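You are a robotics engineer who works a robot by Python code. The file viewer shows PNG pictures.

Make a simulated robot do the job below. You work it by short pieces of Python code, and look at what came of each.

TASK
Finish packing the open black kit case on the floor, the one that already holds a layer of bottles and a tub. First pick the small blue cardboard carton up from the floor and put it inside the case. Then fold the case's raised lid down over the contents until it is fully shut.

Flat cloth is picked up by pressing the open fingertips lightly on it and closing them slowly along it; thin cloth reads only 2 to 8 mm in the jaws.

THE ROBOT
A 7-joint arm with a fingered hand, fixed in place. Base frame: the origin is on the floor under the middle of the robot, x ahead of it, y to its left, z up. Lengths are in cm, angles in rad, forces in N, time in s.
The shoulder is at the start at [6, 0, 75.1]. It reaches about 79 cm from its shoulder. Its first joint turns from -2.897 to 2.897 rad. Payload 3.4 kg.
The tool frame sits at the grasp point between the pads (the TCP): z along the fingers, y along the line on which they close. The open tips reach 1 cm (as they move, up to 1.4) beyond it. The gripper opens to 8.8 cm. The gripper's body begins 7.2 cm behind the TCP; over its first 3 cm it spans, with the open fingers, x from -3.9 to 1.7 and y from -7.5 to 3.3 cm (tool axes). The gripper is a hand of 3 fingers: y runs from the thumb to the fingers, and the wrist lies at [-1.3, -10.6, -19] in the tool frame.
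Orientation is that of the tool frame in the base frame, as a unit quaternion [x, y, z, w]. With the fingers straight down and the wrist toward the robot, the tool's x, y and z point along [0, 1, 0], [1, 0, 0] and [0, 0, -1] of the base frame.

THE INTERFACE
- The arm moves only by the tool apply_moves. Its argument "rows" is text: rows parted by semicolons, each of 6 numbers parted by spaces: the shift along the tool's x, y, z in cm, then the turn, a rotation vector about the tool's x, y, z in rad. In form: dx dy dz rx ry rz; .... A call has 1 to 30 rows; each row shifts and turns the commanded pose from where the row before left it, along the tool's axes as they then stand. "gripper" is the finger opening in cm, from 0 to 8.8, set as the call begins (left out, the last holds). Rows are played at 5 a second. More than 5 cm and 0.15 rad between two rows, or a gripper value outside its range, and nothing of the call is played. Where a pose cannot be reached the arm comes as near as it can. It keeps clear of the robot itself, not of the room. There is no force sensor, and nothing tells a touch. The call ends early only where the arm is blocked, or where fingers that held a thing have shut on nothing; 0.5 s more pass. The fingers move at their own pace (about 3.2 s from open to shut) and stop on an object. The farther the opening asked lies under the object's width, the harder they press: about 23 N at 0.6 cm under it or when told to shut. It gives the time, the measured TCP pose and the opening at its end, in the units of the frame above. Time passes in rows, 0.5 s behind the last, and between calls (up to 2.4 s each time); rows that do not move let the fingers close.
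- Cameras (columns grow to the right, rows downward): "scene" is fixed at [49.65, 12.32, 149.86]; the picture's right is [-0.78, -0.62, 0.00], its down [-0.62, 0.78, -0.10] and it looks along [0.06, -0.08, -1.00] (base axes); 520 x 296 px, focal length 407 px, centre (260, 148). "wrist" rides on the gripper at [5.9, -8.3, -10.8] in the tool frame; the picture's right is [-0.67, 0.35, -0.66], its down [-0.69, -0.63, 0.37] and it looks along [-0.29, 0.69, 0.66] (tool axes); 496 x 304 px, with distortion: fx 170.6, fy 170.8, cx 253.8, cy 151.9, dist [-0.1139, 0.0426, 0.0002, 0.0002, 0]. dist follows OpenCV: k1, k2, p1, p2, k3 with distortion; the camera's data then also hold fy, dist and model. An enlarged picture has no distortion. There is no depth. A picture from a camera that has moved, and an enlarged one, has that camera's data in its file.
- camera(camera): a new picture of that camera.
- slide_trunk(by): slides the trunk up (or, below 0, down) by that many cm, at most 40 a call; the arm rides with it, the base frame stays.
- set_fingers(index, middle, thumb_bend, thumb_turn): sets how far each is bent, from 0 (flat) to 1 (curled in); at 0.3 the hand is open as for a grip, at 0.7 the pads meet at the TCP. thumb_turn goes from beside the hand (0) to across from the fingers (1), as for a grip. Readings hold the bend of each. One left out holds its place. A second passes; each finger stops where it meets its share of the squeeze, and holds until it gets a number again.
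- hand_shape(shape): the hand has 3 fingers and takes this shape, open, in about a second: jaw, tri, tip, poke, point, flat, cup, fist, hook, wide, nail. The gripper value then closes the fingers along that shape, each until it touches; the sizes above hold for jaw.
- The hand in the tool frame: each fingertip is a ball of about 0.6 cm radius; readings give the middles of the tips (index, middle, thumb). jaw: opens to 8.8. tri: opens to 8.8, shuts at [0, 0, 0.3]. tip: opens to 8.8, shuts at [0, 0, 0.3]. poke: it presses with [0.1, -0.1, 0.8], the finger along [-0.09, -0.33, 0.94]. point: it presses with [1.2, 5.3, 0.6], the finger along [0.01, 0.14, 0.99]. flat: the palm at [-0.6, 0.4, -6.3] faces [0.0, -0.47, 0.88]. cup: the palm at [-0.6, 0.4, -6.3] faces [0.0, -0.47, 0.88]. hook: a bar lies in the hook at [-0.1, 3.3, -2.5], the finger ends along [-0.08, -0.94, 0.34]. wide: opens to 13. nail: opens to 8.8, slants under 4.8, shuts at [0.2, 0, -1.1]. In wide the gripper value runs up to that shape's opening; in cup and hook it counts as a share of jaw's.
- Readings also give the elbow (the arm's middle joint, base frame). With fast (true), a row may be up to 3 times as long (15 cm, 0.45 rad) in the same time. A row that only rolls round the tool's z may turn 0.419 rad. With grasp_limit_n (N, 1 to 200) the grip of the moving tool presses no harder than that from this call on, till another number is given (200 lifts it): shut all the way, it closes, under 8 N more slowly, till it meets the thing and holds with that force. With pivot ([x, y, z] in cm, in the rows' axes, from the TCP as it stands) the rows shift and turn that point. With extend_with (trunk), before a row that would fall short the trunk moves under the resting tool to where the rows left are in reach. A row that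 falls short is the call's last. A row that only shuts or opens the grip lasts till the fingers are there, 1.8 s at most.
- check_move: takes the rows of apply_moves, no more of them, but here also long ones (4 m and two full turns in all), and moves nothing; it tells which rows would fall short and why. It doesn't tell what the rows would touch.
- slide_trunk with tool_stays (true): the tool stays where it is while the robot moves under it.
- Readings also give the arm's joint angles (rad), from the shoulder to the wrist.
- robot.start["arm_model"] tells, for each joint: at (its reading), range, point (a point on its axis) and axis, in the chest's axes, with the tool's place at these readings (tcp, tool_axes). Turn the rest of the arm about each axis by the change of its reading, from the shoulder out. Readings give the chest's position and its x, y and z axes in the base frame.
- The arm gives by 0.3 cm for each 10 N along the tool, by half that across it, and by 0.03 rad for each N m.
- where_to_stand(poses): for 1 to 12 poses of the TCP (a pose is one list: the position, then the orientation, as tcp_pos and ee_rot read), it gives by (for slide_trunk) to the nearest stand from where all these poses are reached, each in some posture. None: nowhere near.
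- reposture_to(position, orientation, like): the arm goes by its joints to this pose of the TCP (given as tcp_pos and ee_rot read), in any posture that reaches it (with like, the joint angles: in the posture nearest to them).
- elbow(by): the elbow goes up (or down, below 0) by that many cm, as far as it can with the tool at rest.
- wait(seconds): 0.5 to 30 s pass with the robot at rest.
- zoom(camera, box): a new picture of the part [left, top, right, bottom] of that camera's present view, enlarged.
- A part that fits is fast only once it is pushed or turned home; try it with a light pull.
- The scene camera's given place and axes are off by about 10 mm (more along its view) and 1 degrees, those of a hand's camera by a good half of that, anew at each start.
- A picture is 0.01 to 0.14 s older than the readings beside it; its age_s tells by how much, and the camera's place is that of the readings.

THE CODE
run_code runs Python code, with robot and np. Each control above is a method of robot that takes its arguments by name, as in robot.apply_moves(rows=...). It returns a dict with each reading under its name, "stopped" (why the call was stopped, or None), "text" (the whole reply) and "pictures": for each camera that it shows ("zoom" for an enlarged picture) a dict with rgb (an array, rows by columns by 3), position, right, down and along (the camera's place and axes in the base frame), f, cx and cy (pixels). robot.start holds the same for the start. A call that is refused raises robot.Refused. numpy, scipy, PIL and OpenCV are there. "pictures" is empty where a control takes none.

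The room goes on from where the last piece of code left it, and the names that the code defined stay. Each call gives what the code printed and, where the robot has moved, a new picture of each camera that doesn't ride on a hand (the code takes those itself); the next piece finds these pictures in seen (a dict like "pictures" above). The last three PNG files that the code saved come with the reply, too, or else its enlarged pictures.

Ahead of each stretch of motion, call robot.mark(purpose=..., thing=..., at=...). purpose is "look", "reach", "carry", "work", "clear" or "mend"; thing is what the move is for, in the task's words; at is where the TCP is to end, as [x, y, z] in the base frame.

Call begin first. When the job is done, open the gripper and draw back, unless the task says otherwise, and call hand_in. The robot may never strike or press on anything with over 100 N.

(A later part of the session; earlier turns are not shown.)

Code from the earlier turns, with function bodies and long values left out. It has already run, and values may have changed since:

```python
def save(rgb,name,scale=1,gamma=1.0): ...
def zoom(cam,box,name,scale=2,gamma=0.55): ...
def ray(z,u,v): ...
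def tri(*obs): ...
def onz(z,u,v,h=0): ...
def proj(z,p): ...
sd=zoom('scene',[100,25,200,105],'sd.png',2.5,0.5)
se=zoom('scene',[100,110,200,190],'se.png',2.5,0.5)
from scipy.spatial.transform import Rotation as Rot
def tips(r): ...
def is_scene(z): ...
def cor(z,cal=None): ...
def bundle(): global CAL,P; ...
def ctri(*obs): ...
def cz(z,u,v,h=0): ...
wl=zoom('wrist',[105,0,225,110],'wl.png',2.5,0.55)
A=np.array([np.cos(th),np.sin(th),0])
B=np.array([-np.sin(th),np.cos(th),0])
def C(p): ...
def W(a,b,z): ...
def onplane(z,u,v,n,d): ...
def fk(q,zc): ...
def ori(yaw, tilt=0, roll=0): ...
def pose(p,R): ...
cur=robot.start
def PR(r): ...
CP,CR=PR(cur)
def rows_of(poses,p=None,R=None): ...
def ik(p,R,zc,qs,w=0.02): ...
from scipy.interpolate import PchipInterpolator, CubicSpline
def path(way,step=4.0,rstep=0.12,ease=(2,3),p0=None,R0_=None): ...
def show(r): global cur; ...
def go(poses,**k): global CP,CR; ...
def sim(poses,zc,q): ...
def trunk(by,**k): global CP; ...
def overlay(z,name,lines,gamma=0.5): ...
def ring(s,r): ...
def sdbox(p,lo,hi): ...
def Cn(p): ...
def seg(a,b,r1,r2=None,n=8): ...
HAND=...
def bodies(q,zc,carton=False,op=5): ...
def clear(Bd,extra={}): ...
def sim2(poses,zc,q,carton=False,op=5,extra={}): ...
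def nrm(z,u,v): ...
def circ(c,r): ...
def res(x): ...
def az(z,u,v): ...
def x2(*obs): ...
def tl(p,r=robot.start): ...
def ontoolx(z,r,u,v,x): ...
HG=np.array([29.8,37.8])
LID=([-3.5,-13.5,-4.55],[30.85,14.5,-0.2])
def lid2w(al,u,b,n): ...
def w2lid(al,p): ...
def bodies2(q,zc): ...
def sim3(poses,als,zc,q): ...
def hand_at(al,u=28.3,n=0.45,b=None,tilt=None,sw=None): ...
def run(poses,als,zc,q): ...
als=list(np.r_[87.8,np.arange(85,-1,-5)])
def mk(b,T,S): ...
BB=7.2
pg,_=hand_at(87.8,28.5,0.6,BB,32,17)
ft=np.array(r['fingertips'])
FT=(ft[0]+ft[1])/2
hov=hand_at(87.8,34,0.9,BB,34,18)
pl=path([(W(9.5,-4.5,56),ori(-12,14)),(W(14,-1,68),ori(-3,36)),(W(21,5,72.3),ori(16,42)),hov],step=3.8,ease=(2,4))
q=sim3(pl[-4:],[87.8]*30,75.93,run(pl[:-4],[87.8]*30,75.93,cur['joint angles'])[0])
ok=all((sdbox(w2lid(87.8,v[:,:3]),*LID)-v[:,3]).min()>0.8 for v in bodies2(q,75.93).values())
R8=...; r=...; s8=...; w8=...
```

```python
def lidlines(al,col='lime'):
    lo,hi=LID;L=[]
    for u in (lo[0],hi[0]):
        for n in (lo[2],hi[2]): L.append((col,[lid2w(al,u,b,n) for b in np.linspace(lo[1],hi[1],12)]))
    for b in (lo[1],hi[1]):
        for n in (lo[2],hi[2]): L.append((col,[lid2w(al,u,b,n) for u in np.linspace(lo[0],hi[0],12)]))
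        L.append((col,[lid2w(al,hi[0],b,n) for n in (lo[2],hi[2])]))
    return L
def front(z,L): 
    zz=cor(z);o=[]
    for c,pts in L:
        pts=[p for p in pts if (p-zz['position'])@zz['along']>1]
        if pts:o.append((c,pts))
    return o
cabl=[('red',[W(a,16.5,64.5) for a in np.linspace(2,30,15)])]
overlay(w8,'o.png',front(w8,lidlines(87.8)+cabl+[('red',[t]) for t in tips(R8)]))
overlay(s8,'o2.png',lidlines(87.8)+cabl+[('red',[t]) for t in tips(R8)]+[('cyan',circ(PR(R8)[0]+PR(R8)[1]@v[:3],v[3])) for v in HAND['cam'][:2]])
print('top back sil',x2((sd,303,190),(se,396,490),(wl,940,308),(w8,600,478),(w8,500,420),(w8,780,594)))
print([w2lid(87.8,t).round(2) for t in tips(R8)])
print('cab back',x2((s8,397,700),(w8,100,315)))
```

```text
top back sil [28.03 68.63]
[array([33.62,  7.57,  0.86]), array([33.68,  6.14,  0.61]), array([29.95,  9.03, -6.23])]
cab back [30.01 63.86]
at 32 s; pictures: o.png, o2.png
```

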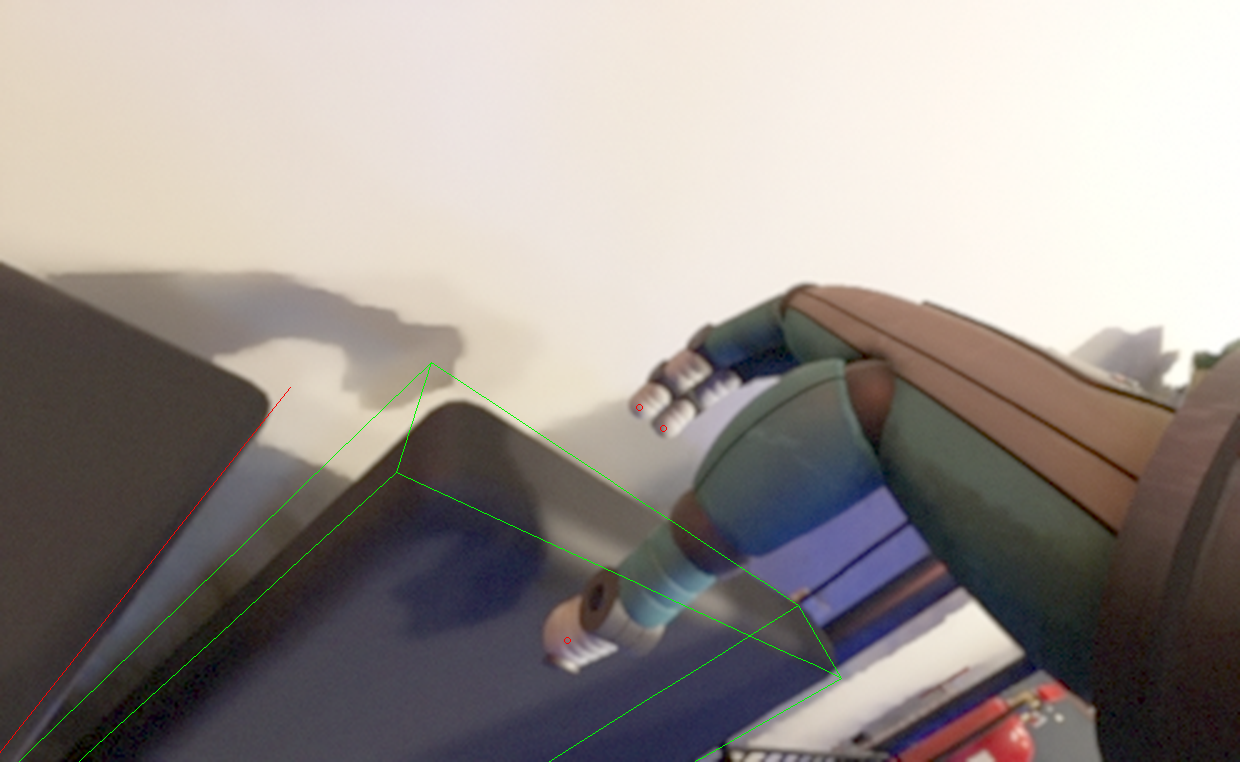

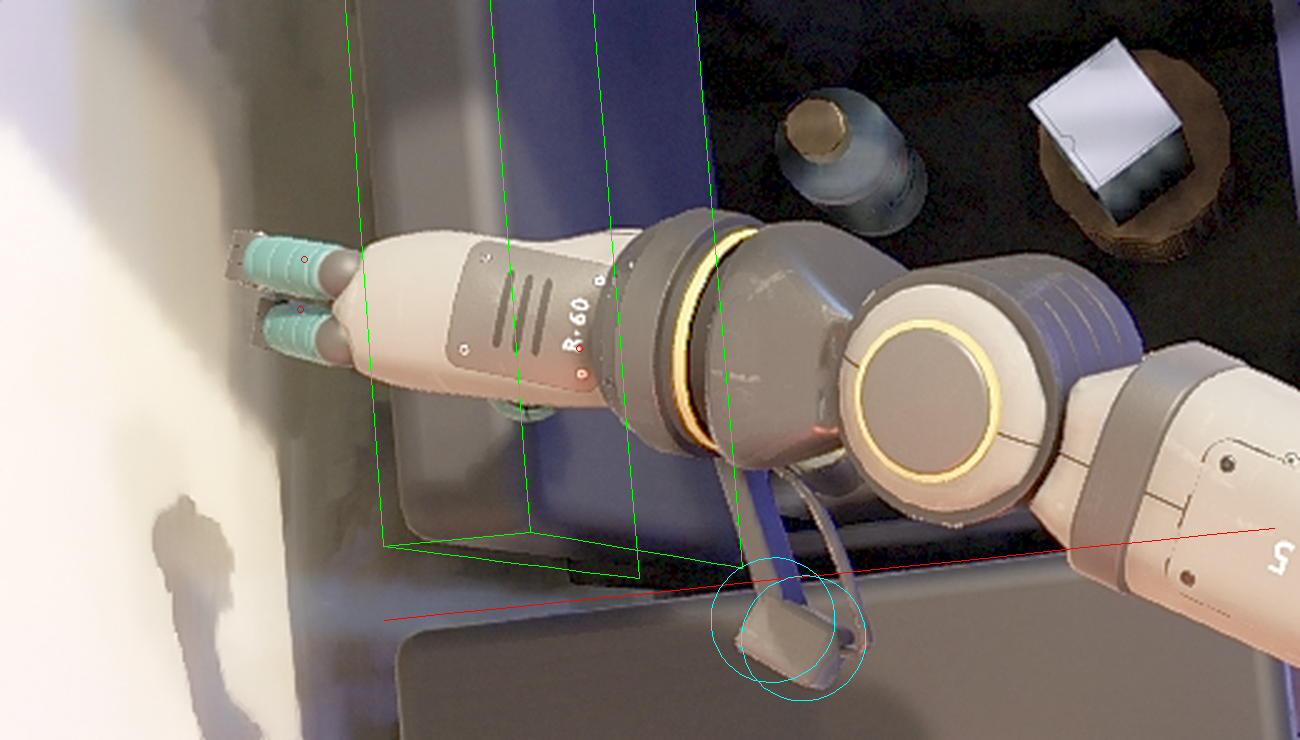

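```python
THT=np.array(cur['fingertips'][2])
TT=PchipInterpolator([-5,20,40,55,70,88],[35,35,32,24,23,32]);SS=PchipInterpolator([-5,20,40,55,70,88],[39,36,22,10,11,17])
SAG=np.array([0,0,0.3])
def hp(al,u=28.5,n=0.45): 
    p,R=hand_at(al,u,n,BB,float(TT(al)),float(SS(al))); return p+SAG,R
way=[hp(87.8,30,1.0),hp(86.5,28.7,0.7)]+[hp(a) for a in (82,77,72,66,60,55)]
pa=path(way,step=1.7,rstep=0.08,ease=(1,2))
def alpha_of(p,R):
    c=Cn(p-SAG+R@FT);return min(87.8,np.degrees(np.arctan2(c[2]-HG[1],HG[0]-c[0]))-0.9)
q=sim3(pa,[alpha_of(*x) for x in pa],75.9,cur['joint angles'])
c=robot.check_move(rows=rows_of(pa))['text'];print(c)
if c.startswith('every'):
    robot.mark(purpose='work',thing="case's raised lid",at=[round(float(x),1) for x in hp(0)[0]])
    r=go(pa);R9=r
    w9=zoom('wrist',[0,0,496,304],'w9.png',2.5,0.55)
    s9=zoom('scene',[100,20,300,200],'s9.png',2.5,0.55)
    overlay(w9,'o.png',front(w9,lidlines(55)+cabl+[('red',[t]) for t in tips(r)]))
    overlay(s9,'o2.png',lidlines(55)+[('red',[t]) for t in tips(r)])
```

```text
88 [27.6  8.  70.1] [-0.32  1.11 -0.15  0.73 -1.82 -0.25  1.88] 0.0 el [30.  7. 85.] d55.8 4.7 fing-wall 7.0 thumb-cab | lid 0.8 thumb 1.9 fing 2.1 palm
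88 [27.7  8.  68.5] [-0.32  1.15 -0.16  0.69 -1.82 -0.26  1.89] 0.0 el [30.  7. 84.] d56.1 4.6 fing-wall 6.6 thumb-cab | lid 0.6 fing 0.8 thumb 0.9 palm
88 [27.6  8.  66.9] [-0.32  1.18 -0.16  0.67 -1.83 -0.27  1.9 ] 0.0 el [30.  7. 83.] d56.2 4.6 fing-wall 5.9 cam-cab | lid 0.2 fing 0.5 palm 0.9 thumb
87 [26.5  8.  65.9] [-0.28  1.13 -0.08  0.77 -1.77 -0.26  1.75] 0.0 el [30.  7. 84.] d55.5 5.2 cam-cab 5.7 fing-wall | lid -0.3 fing 1.0 palm 1.3 thumb
83 [25.   7.9 65.8] [-0.26  1.07 -0.07  0.87 -1.77 -0.29  1.71] 0.0 el [30.  6. 85.] d54.7 5.5 cam-cab 6.4 thumb-cab | lid -0.1 fing 0.9 palm 1.2 thumb
80 [23.4  7.9 65.6] [-0.25  1.02 -0.07  0.95 -1.78 -0.33  1.7 ] 0.0 el [29.  6. 87.] d54.0 5.8 cam-cab 6.6 thumb-cab | lid -0.1 fing 0.7 palm 1.1 thumb
77 [21.8  7.9 65.4] [-0.23  0.97 -0.07  1.03 -1.78 -0.36  1.67] 0.0 el [29.  5. 88.] d53.2 6.0 cam-cab 6.7 thumb-cab | lid -0.0 fing 0.7 palm 1.1 thumb
74 [20.3  7.8 65.1] [-0.2   0.92 -0.06  1.1  -1.77 -0.38  1.62] 0.0 el [28.  4. 89.] d52.3 6.0 cam-cab 6.8 thumb-cab | lid -0.0 fing 0.8 palm 1.1 thumb
71 [18.8  7.8 64.6] [-0.16  0.88 -0.02  1.19 -1.71 -0.38  1.51] 0.0 el [28.  4. 90.] d51.2 5.6 cam-cab 6.8 thumb-cab | lid 0.0 fing 1.0 palm 1.1 thumb
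68 [17.3  7.8 64.1] [-0.12  0.84  0.02  1.27 -1.64 -0.39  1.39] 0.0 el [28.  3. 91.] d50.1 5.1 cam-cab 6.7 palm-cab | lid 0.0 fing 1.2 thumb 1.2 palm
65 [15.8  7.8 63.5] [-0.08  0.81  0.04  1.35 -1.55 -0.4   1.27] 0.0 el [27.  2. 91.] d48.9 4.5 cam-cab 6.6 palm-cab | lid 0.1 fing 1.2 thumb 1.4 palm
61 [14.4  7.8 62.8] [-0.05  0.79  0.06  1.42 -1.46 -0.42  1.14] 0.0 el [27.  1. 92.] d47.8 3.7 cam-cab 6.6 palm-cab | lid 0.1 fing 1.3 thumb 1.6 palm
58 [13.   7.8 62. ] [-0.03  0.77  0.06  1.49 -1.37 -0.44  1.03] 0.0 el [27.  1. 92.] d46.7 3.0 cam-cab 6.5 palm-cab | lid 0.1 fing 1.3 thumb 1.9 palm
56 [12.1  7.8 61.4] [-0.01  0.76  0.06  1.53 -1.31 -0.46  0.96] 0.0 el [26.  0. 92.] d46.1 2.7 cam-cab 6.4 palm-cab | lid 0.1 fing 1.4 thumb 2.0 palm
55 [11.7  7.8 61.1] [-0.01  0.76  0.06  1.55 -1.29 -0.48  0.93] 0.0 el [26.  0. 92.] d45.7 2.6 cam-cab 6.4 palm-cab | lid 0.1 fing 1.4 thumb 2.1 palm
every row is in reach
fingertips at the last pose, as now bent (base frame): [[66.9, 14.6, 61.4], [67.9, 13.6, 61.4], [61.0, 9.8, 58.7]]
stopped None t 35.5 tcp [65.45, 13.0, 60.85] case [11.67  7.53 60.85] w 6.87 q [0.042, 0.768, 0.117, 1.541, -1.307, -0.447, 0.913] elbow [26.6, -0.45, 92.37] chest [0.04, 0.02, 75.76] err [ 0.15 -0.19 -0.29] [-0.004  0.001 -0.006] tips [[0.41, 2.31, 0.29], [-1.09, 2.56, 0.27], [-0.16, -6.01, -0.31]] bend [0.54, 0.51, 0.12, 0.98]
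w9.png (305, 496, 3) {'position': array([52.27, 11.12, 67.28]), 'f': 159.8, 'cx': 252.1, 'cy': 152.5}
s9.png (296, 520, 3) {'position': array([ 49.65,  12.32, 149.86]), 'f': 668.7, 'cx': 358.7, 'cy': 210.5}
at 35 s; pictures: scene, s9.png, o.png, o2.png
```

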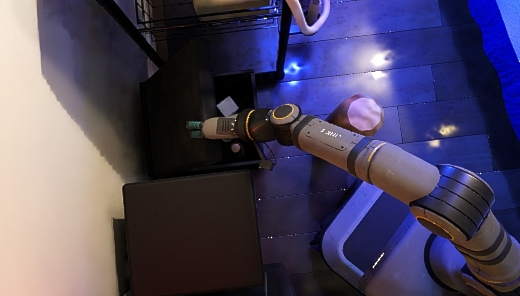

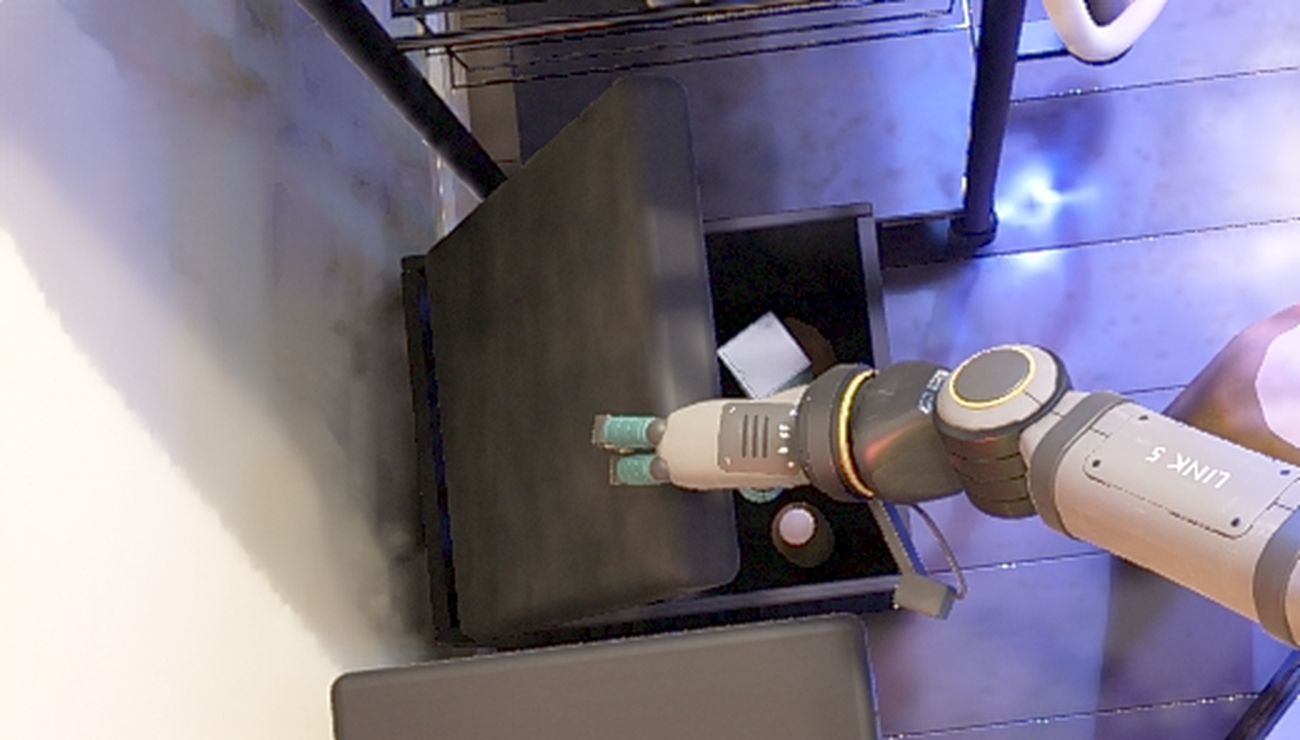

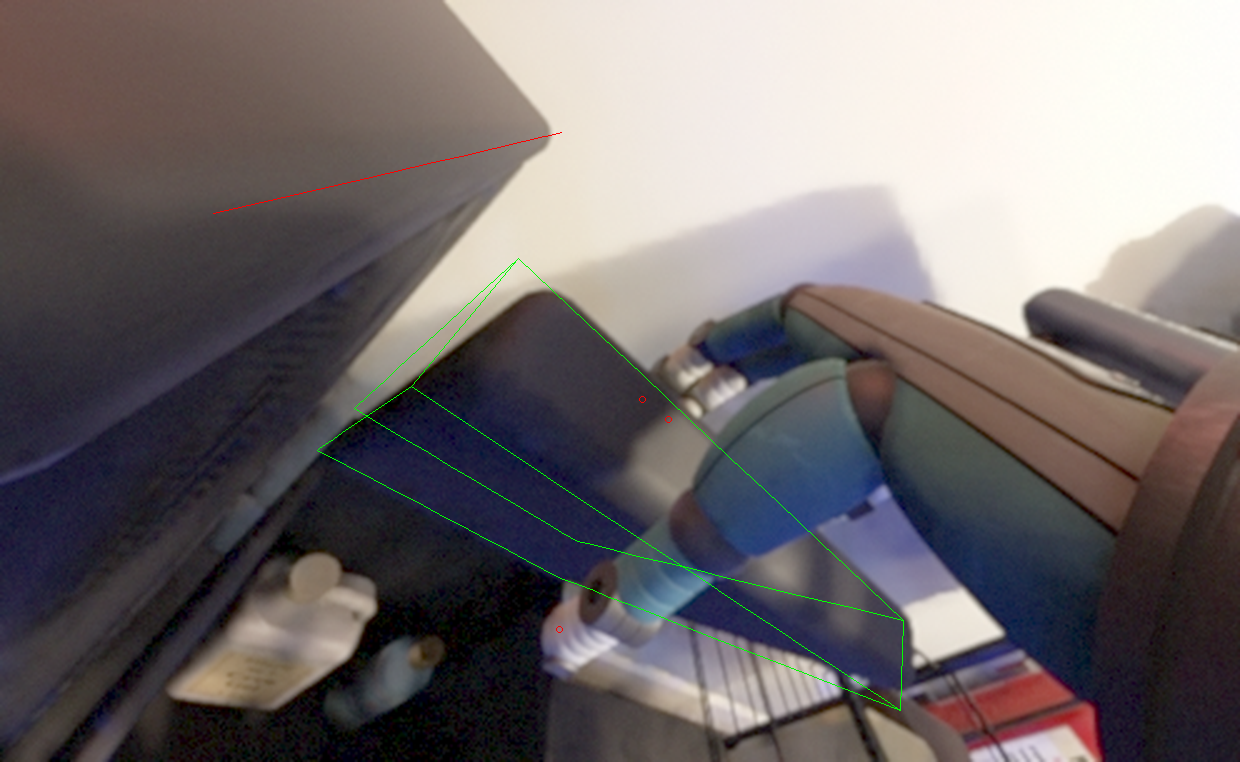

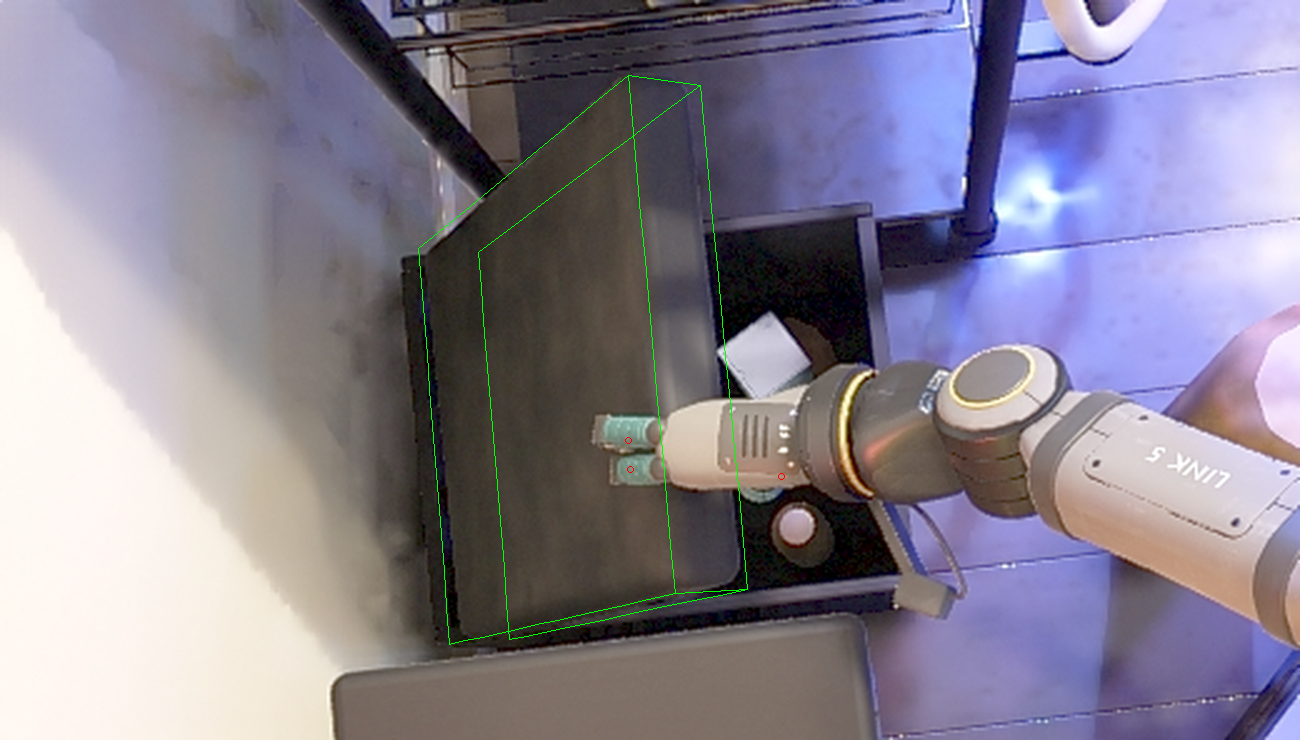

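```python
TT=PchipInterpolator([-5,20,40,55,70,88],[32,32,30,24,23,32]);SS=PchipInterpolator([-5,20,40,55,70,88],[44,40,24,10,11,17])
def hp2(al):
    u=np.interp(al,[0,25,55],[27.9,28.0,28.5]); return hp(al,u)
pb=path([hp2(a) for a in (50,45,40,35,30,25,20,15,10,5,0)],step=1.7,rstep=0.08,ease=(1,4))
print(len(pb));q=sim3(pb,[alpha_of(*x) for x in pb],75.8,cur['joint angles'])
print(robot.check_move(rows=rows_of(pb))['text'])
```

```text
19
53 [11.   7.8 60.6] [ 0.04  0.75  0.11  1.59 -1.23 -0.46  0.84] 0.0 el [26. -1. 93.] d45.1 2.5 cam-cab 6.1 flange-cab | lid 0.1 fing 1.4 thumb 2.2 palm
50 [ 9.8  7.9 59.6] [ 0.03  0.74  0.08  1.67 -1.05 -0.51  0.67] 0.0 el [26. -0. 93.] d43.6 2.6 cam-cab 5.4 flange-cab | lid 0.1 fing 1.3 thumb 2.2 palm
47 [ 8.7  8.  58.4] [-0.01  0.73  0.03  1.75 -0.82 -0.57  0.5 ] 0.0 el [26.  0. 93.] d42.0 3.0 cam-cab 4.7 flange-cab | lid 0.1 fing 1.2 thumb 2.2 palm
44 [ 7.7  8.1 57.2] [-0.06  0.74 -0.02  1.83 -0.61 -0.64  0.37] 0.0 el [26.  1. 93.] d40.5 3.5 cam-cab 4.2 palm-cab | lid 0.1 fing 1.1 thumb 2.1 palm
40 [ 6.7  8.2 55.9] [-0.1   0.75 -0.05  1.88 -0.45 -0.7   0.27] 0.0 el [26.  2. 93.] d39.4 3.9 cam-cab 4.0 palm-cab | lid 0.1 fing 0.9 thumb 2.1 palm
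37 [ 5.7  8.3 54.6] [-0.13  0.77 -0.07  1.92 -0.33 -0.76  0.2 ] 0.0 el [27.  2. 92.] d38.6 3.9 palm-cab 4.0 thumb-cab | lid 0.1 fing 0.8 thumb 2.0 palm
34 [ 4.9  8.4 53.2] [-0.16  0.8  -0.08  1.95 -0.22 -0.81  0.15] 0.0 el [27.  3. 91.] d38.0 3.9 thumb-cab 3.9 palm-cab | lid 0.1 fing 0.7 thumb 2.0 palm
30 [ 4.1  8.5 51.8] [-0.18  0.84 -0.09  1.97 -0.12 -0.87  0.11] 0.0 el [27.  4. 91.] d37.6 3.8 palm-cab 3.8 thumb-cab | lid 0.1 fing 0.6 thumb 1.8 palm
27 [ 3.4  8.6 50.3] [-0.2   0.89 -0.09  1.97 -0.03 -0.91  0.08] 0.0 el [28.  4. 90.] d37.5 3.9 palm-cab 3.9 thumb-cab | lid 0.1 fing 0.5 thumb 1.7 palm
23 [ 2.8  8.6 48.8] [-0.21  0.93 -0.08  1.97  0.03 -0.96  0.06] 0.0 el [29.  5. 89.] d37.6 4.0 palm-cab 4.0 thumb-cab | lid 0.1 fing 0.5 thumb 1.6 palm
20 [ 2.2  8.7 47.3] [-0.21  0.98 -0.08  1.96  0.07 -1.    0.05] 0.0 el [29.  5. 87.] d37.8 4.2 palm-cab 4.3 thumb-cab | lid 0.2 fing 0.6 thumb 1.5 palm
17 [ 1.7  8.7 45.7] [-0.21  1.04 -0.08  1.94  0.09 -1.03  0.05] 0.0 el [30.  5. 86.] d38.2 4.4 palm-cab 4.6 thumb-cab | lid 0.2 fing 0.8 thumb 1.5 palm
13 [ 1.3  8.7 44.2] [-0.21  1.09 -0.07  1.91  0.11 -1.06  0.05] 0.0 el [30.  5. 85.] d38.8 4.6 palm-cab 4.8 thumb-cab | lid 0.2 fing 1.0 thumb 1.5 palm
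10 [ 1.   8.8 42.6] [-0.21  1.15 -0.07  1.88  0.13 -1.08  0.05] 0.0 el [31.  5. 83.] d39.5 4.7 palm-cab 5.0 thumb-cab | lid 0.2 fing 1.2 thumb 1.4 palm
7 [ 0.7  8.8 40.9] [-0.21  1.2  -0.07  1.84  0.14 -1.1   0.05] 0.0 el [31.  5. 82.] d40.3 4.5 thumb-front 4.6 thumb-left | lid 0.3 fing 1.4 thumb 1.5 palm
4 [ 0.6  8.8 39.6] [-0.21  1.25 -0.06  1.8   0.15 -1.11  0.05] 0.0 el [31.  5. 81.] d41.0 3.5 thumb-front 3.5 thumb-left | lid 0.3 fing 1.5 palm 1.5 thumb
2 [ 0.5  8.8 38.7] [-0.21  1.29 -0.06  1.77  0.16 -1.12  0.05] 0.0 el [31.  5. 80.] d41.6 2.9 thumb-front 2.9 thumb-left | lid 0.3 fing 1.5 palm 1.5 thumb
1 [ 0.5  8.8 38. ] [-0.21  1.31 -0.06  1.75  0.16 -1.12  0.05] 0.0 el [32.  5. 79.] d42.0 2.5 thumb-front 2.5 thumb-left | lid 0.3 fing 1.5 thumb 1.5 palm
0 [ 0.5  8.8 37.7] [-0.21  1.32 -0.06  1.74  0.17 -1.12  0.05] 0.0 el [32.  5. 79.] d42.2 2.3 thumb-front 2.4 thumb-left | lid 0.3 fing 1.5 thumb 1.6 palm
every row is in reach
fingertips at the last pose, as now bent (base frame): [[58.9, 6.5, 38.4], [59.1, 4.9, 38.5], [51.5, 5.7, 34.5]]
at 35 s; pictures: scene
```

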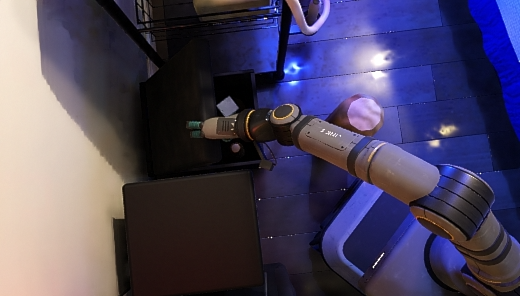

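```python
def hp2(al):
    u=np.interp(al,[0,25,55],[28.1,28.3,28.5]); return hp(al,u)
pb=path([hp2(a) for a in (50,45,40,35,30,25,20,15,10,5,-1.5)],step=1.7,rstep=0.08,ease=(1,5))
print(run(pb,[0]*30,75.8,cur['joint angles'])[1:])
r=go(pb);R10=r
w10=zoom('wrist',[0,0,496,304],'w10.png',2.5,0.5)
s10=zoom('scene',[120,50,320,200],'s10.png',2.5,0.55)
overlay(w10,'o.png',front(w10,lidlines(0)+[('red',[t]) for t in tips(r)]))
print([C(t) for t in tips(r)])
```

```text
(array([32.,  4., 78.]), np.float64(45.1), (2.5, 'cam', 0), (6.8, 'wrist', 0))
stopped None t 40.1 tcp [56.56, 5.84, 37.21] case [ 0.31  8.65 37.21] w 6.6 q [-0.161, 1.354, -0.023, 1.716, 0.138, -1.141, 0.016] elbow [31.86, 4.09, 78.41] chest [-0.05, 0.15, 75.74] err [ 0.09 -0.1   0.26] [ 0.    -0.012 -0.   ] tips [[0.46, 2.08, 0.4], [-0.94, 2.45, 0.46], [-0.44, -5.94, -0.29]] bend [0.55, 0.53, 0.18, 1.0]
w10.png (305, 496, 3) {'position': array([43.82, 11.67, 41.68]), 'f': 159.8, 'cx': 252.1, 'cy': 152.5}
s10.png (296, 520, 3) {'position': array([ 49.65,  12.32, 149.86]), 'f': 802.4, 'cx': 338.9, 'cy': 193.4}
[array([ 2.05,  7.62, 38.  ]), array([ 1.33,  6.37, 38.15]), array([-3.71, 11.91, 34.25])]
at 40 s; pictures: scene, w10.png, s10.png, o.png
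```

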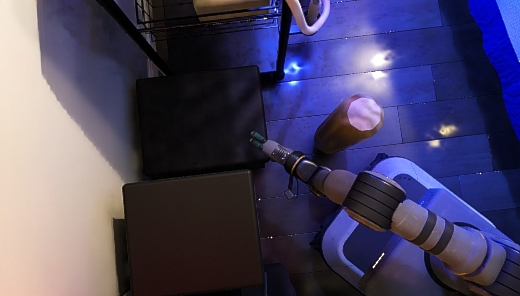

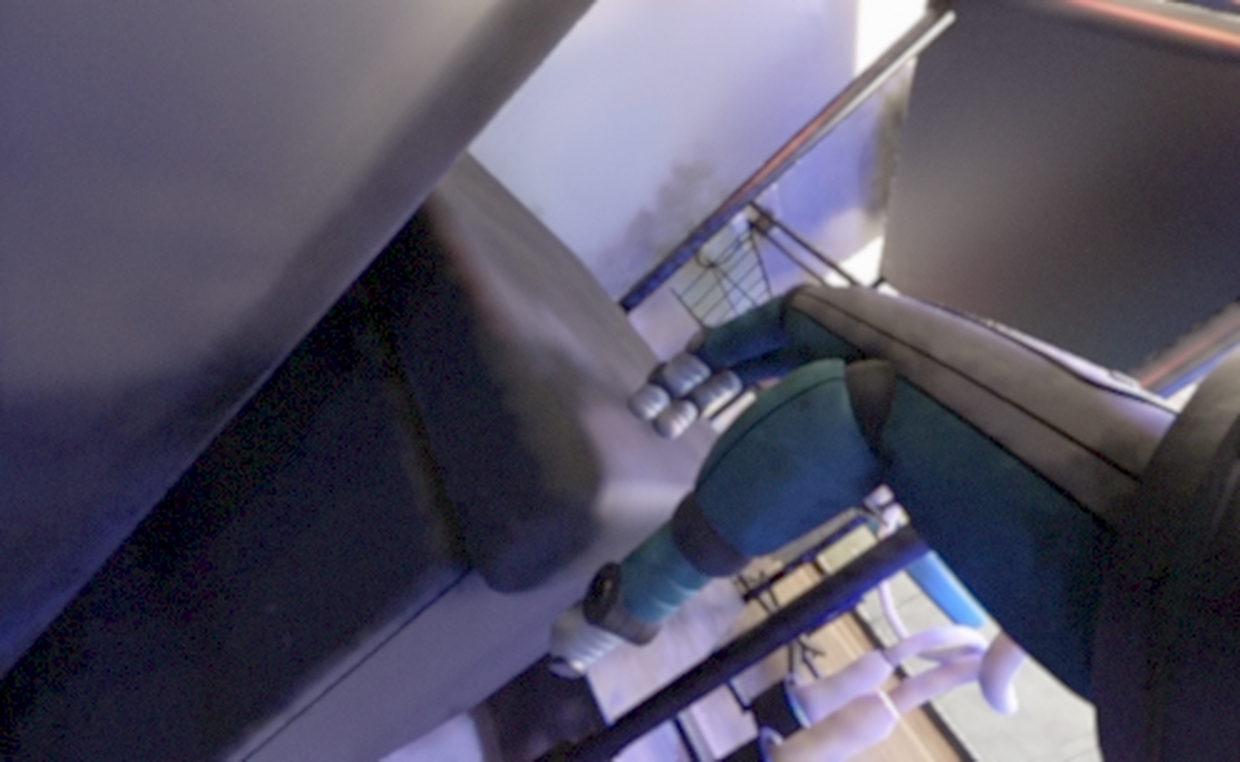

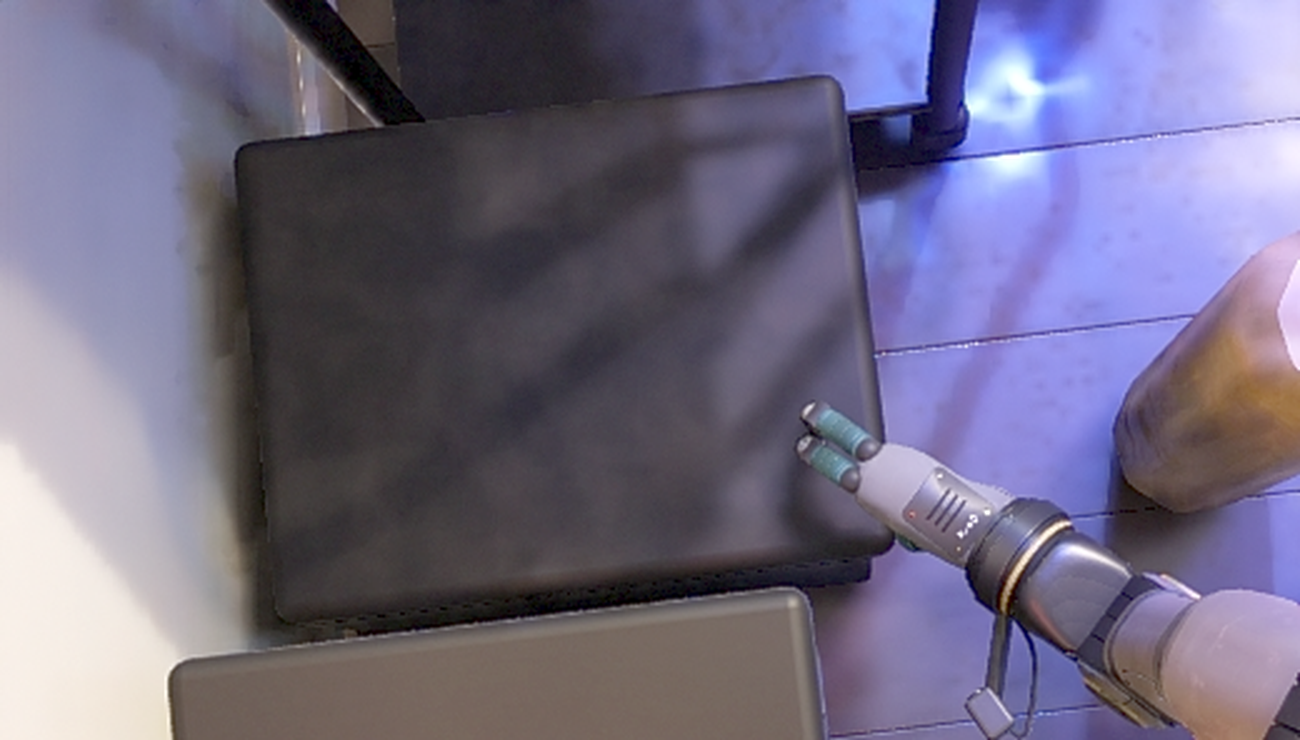

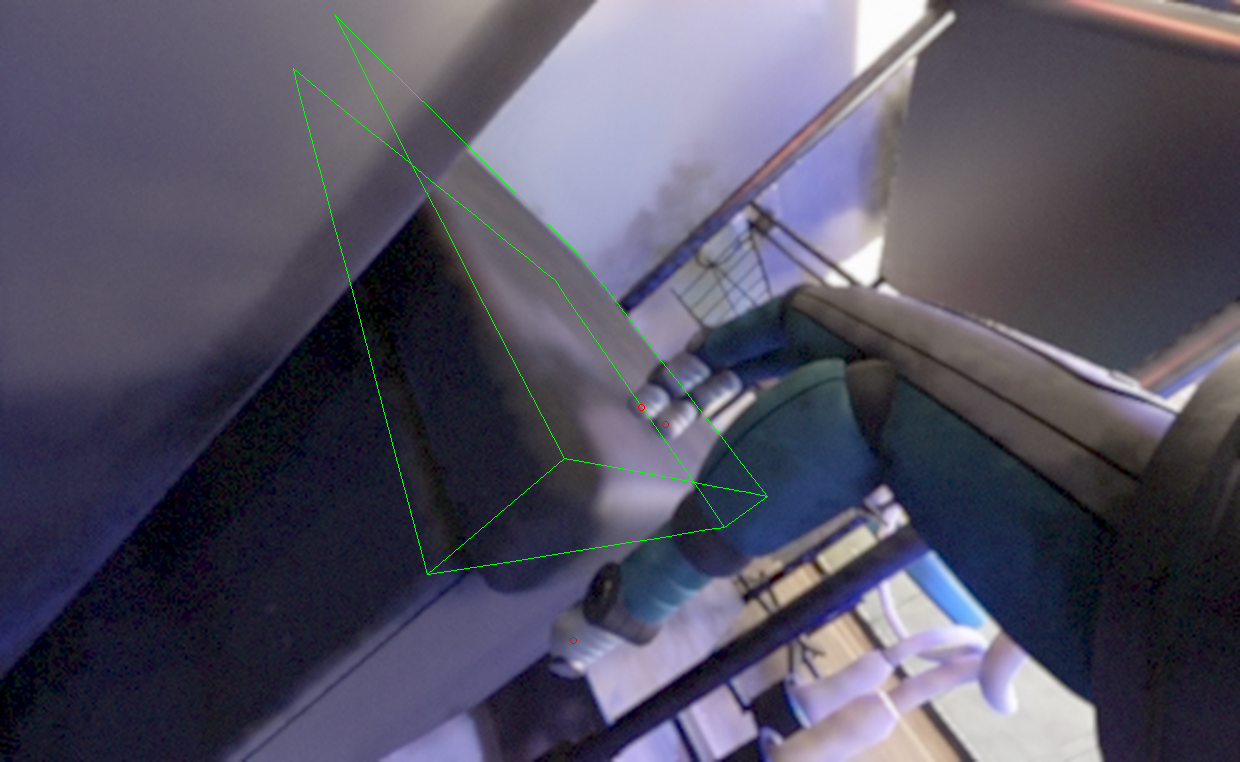

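```python
def zavg(cam,box,name,n=6,gamma=0.45,scale=2.5):
    zs=[robot.zoom(camera=cam,box=box)['pictures']['zoom'] for _ in range(n)]
    z=zs[0];m=np.mean([x['rgb'].astype(float) for x in zs],0);m=np.clip(m/np.percentile(m,97)*230,0,255);z['rgb']=m;z['scale']=scale;save(m,name,scale,gamma);return z
w11=zavg('wrist',[120,90,260,255],'w11.png',gamma=0.5)
overlay(w11,'o.png',[('lime',[W(a,13.75,33.2) for a in np.linspace(-.6,15,10)]),('lime',[W(-.6,b,33.2) for b in np.linspace(13.75,-13,10)]),('red',[W(-.6,12.75,z) for z in (33.2,20)])])
print([C(cz(s10,u,v,37)) for u,v in [(235,160),(277,600),(843,95),(893,535),(800,75),(300,623)]])
```

```text
[array([ 33.31, -12.47,  37.  ]), array([32.8 , 12.98, 37.  ]), array([ -1.91, -12.64,  37.  ]), array([-2.13, 12.96, 37.  ]), array([  0.37, -14.03,  37.  ]), array([31.59, 14.45, 37.  ])]
at 40 s; pictures: w11.png, o.png
```

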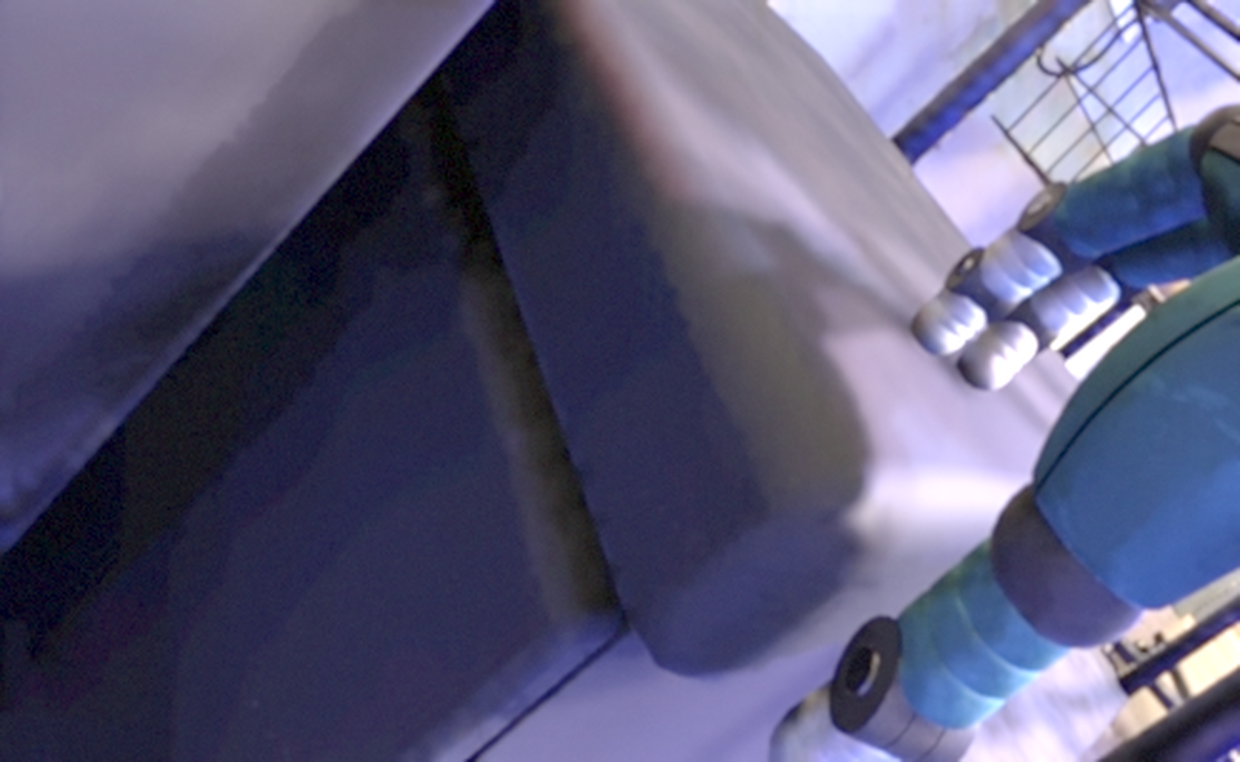

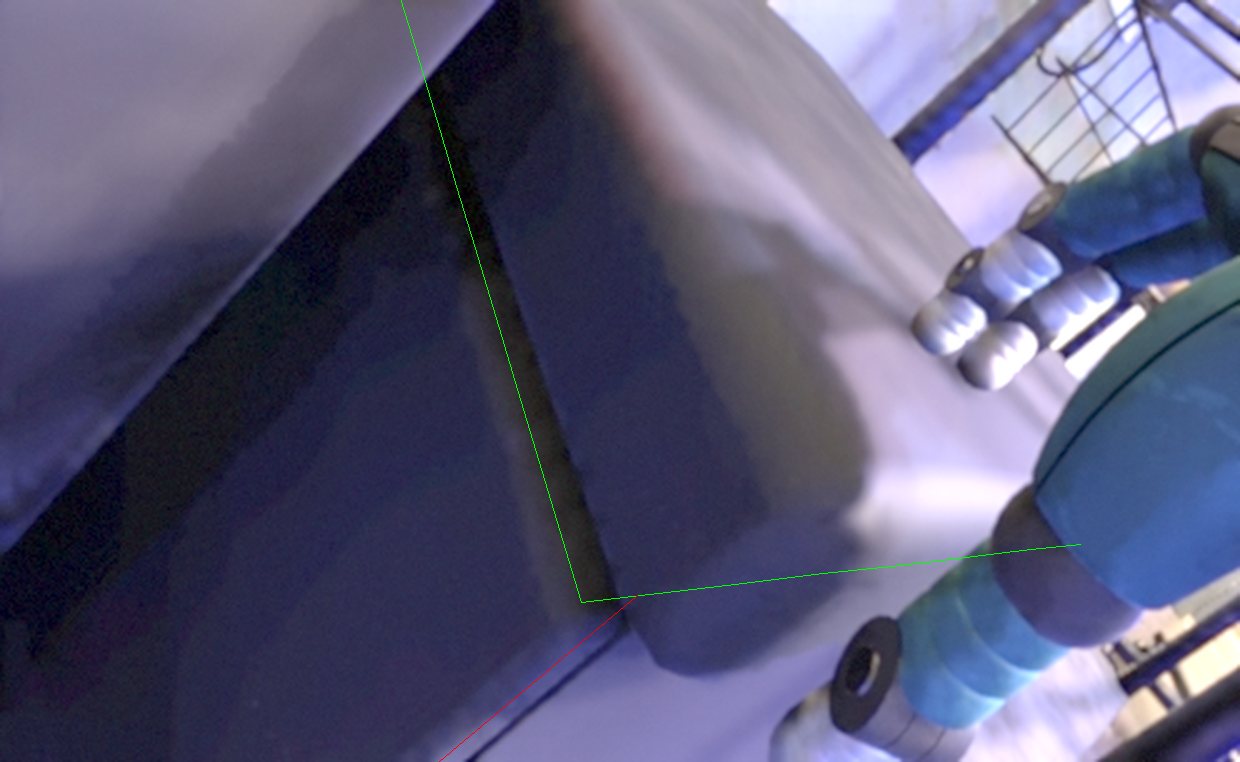

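```python
print('rim',[onplane(w11,u,v,B,13.75) for u,v in [(545,610),(505,450),(462,290)]])
print('lid',[onplane(w11,u,v,B,13.75) for u,v in [(620,605),(567,445),(510,280),(441,75)]])
print('far top edge',[onplane(w11,u,v,B,-13.2) for u,v in [(975,245),(900,150),(840,77)]],'back',[onplane(w11,u,v,A,32.3) for u,v in [(800,32),(772,3)]])
pc=path([(CP+[-1.5,0,4],CR),(CP+[-6,-1,18],ori(0,28))],step=3,ease=(2,3))
q=sim3(pc,[0]*30,75.75,cur['joint angles'])
print(robot.check_move(rows=rows_of(pc))['text'])
```

```text
rim [array([-0.33, 13.75, 32.56]), array([ 2.32, 13.75, 32.62]), array([ 5.78, 13.75, 32.64])]
lid [array([-1.01, 13.75, 33.8 ]), array([ 1.56, 13.75, 33.79]), array([ 5.06, 13.75, 33.72]), array([11.25, 13.75, 33.65])]
far top edge [array([ 14.62, -13.2 ,  37.71]), array([ 22.84, -13.2 ,  37.68]), array([ 30.53, -13.2 ,  37.52])] back [array([32.3 , -9.91, 37.62]), array([32.3 , -7.01, 37.69])]
0 [ 0.1  9.  37.9] [-0.17  1.31 -0.02  1.77  0.15 -1.14  0.01] 0.0 el [32.  4. 79.] d41.7 2.8 thumb-front 2.8 thumb-left | lid 0.5 fing 2.0 thumb 2.0 palm
0 [-0.4  9.5 39.7] [-0.17  1.24 -0.02  1.85  0.15 -1.15  0.01] 0.0 el [31.  4. 81.] d40.0 4.2 thumb-left 4.2 thumb-front | lid 2.3 fing 2.6 thumb 3.5 palm
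0 [-1.1 10.2 42.4] [-0.17  1.13 -0.02  1.97  0.15 -1.16  0.01] 0.0 el [31.  4. 84.] d37.5 5.0 palm-cab 5.3 fing-cab | lid 3.8 thumb 5.1 fing 6.1 palm
0 [-1.9 10.8 45.2] [-0.17  1.01 -0.02  2.08  0.15 -1.15  0.01] 0.0 el [30.  4. 87.] d35.1 5.1 palm-cab 5.3 fing-cab | lid 6.1 thumb 7.9 fing 8.9 palm
0 [-2.6 11.3 48. ] [-0.17  0.89 -0.02  2.18  0.15 -1.11  0.  ] 0.0 el [28.  4. 90.] d32.8 5.5 palm-cab 5.5 fing-cab | lid 8.8 thumb 10.6 fing 11.8 palm
0 [-3.4 11.8 50.8] [-0.17  0.75 -0.02  2.27  0.16 -1.05 -0.  ] 0.0 el [26.  3. 92.] d30.6 5.8 fing-cab 5.9 palm-cab | lid 11.7 thumb 13.4 fing 14.8 palm
0 [-4.  12.  52.8] [-0.17  0.65 -0.02  2.33  0.16 -0.99 -0.01] 0.0 el [24.  3. 94.] d29.2 6.0 fing-cab 6.3 palm-cab | lid 13.9 thumb 15.4 fing 17.0 palm
0 [-4.5 12.2 54.2] [-0.17  0.58 -0.03  2.37  0.16 -0.94 -0.02] 0.0 el [23.  3. 96.] d28.3 6.1 fing-cab 6.5 palm-cab | lid 15.4 thumb 16.8 fing 18.5 palm
0 [-4.7 12.3 55. ] [-0.17  0.54 -0.03  2.38  0.16 -0.92 -0.02] 0.0 el [22.  3. 96.] d27.9 6.2 fing-cab 6.7 palm-cab | lid 16.1 thumb 17.5 fing 19.3 palm
every row is in reach
fingertips at the last pose, as now bent (base frame): [[52.6, 5.3, 55.3], [52.9, 3.8, 55.4], [45.3, 4.4, 52.1]]
at 40 s; pictures: scene
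```

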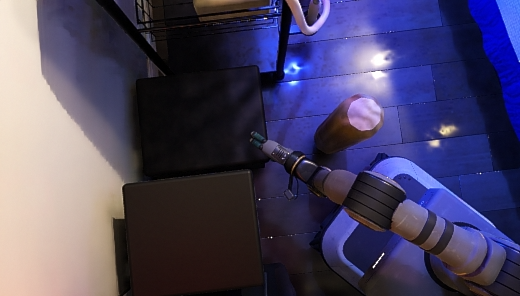

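```python
pc=path([(CP+[-2,-0.8,3.5],CR),(CP+[-7,-1.5,19],ori(0,26))],step=3,ease=(1,3))
print(run(pc,[0]*30,75.75,cur['joint angles']))
robot.mark(purpose='clear',thing="case's lid",at=[round(float(x),1) for x in pc[-1][0]])
r=go(pc,gripper=8.8)
w12=zoom('wrist',[0,0,496,304],'w12.png',2.5,0.5)
s12=zoom('scene',[120,50,320,200],'s12.png',2.5,0.55)
S2=robot.camera(camera='scene')['pictures']['scene'];save(S2['rgb'],'s13.png',3,0.6)
```

```text
(array([-0.17062323,  0.4613475 , -0.04503044,  2.42636569,  0.14341136,
       -0.84557797, -0.01845852]), array([21.,  2., 98.]), np.float64(41.1), (5.4, 'palm', 0), (6.7, 'wrist', 0))
stopped None t 43.2 tcp [49.57, 4.28, 55.56] case [-5.77 12.44 55.56] w 8.57 q [-0.164, 0.48, -0.049, 2.417, 0.133, -0.857, -0.014] elbow [20.86, 2.36, 97.5] chest [-0.12, 0.06, 75.79] err [ 0.1  -0.16 -0.39] [-0.005 -0.001  0.002] tips [[0.45, 4.92, 0.19], [-0.98, 5.01, 0.21], [-0.01, -5.11, 0.07]] bend [0.31, 0.3, 0.3, 0.97]
w12.png (305, 496, 3) {'position': array([37.33, 10.17, 61.73]), 'f': 159.8, 'cx': 252.1, 'cy': 152.5}
s12.png (296, 520, 3) {'position': array([ 49.65,  12.32, 149.86]), 'f': 802.4, 'cx': 338.9, 'cy': 193.4}
at 43 s; pictures: scene, w12.png, s12.png, s13.png
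```

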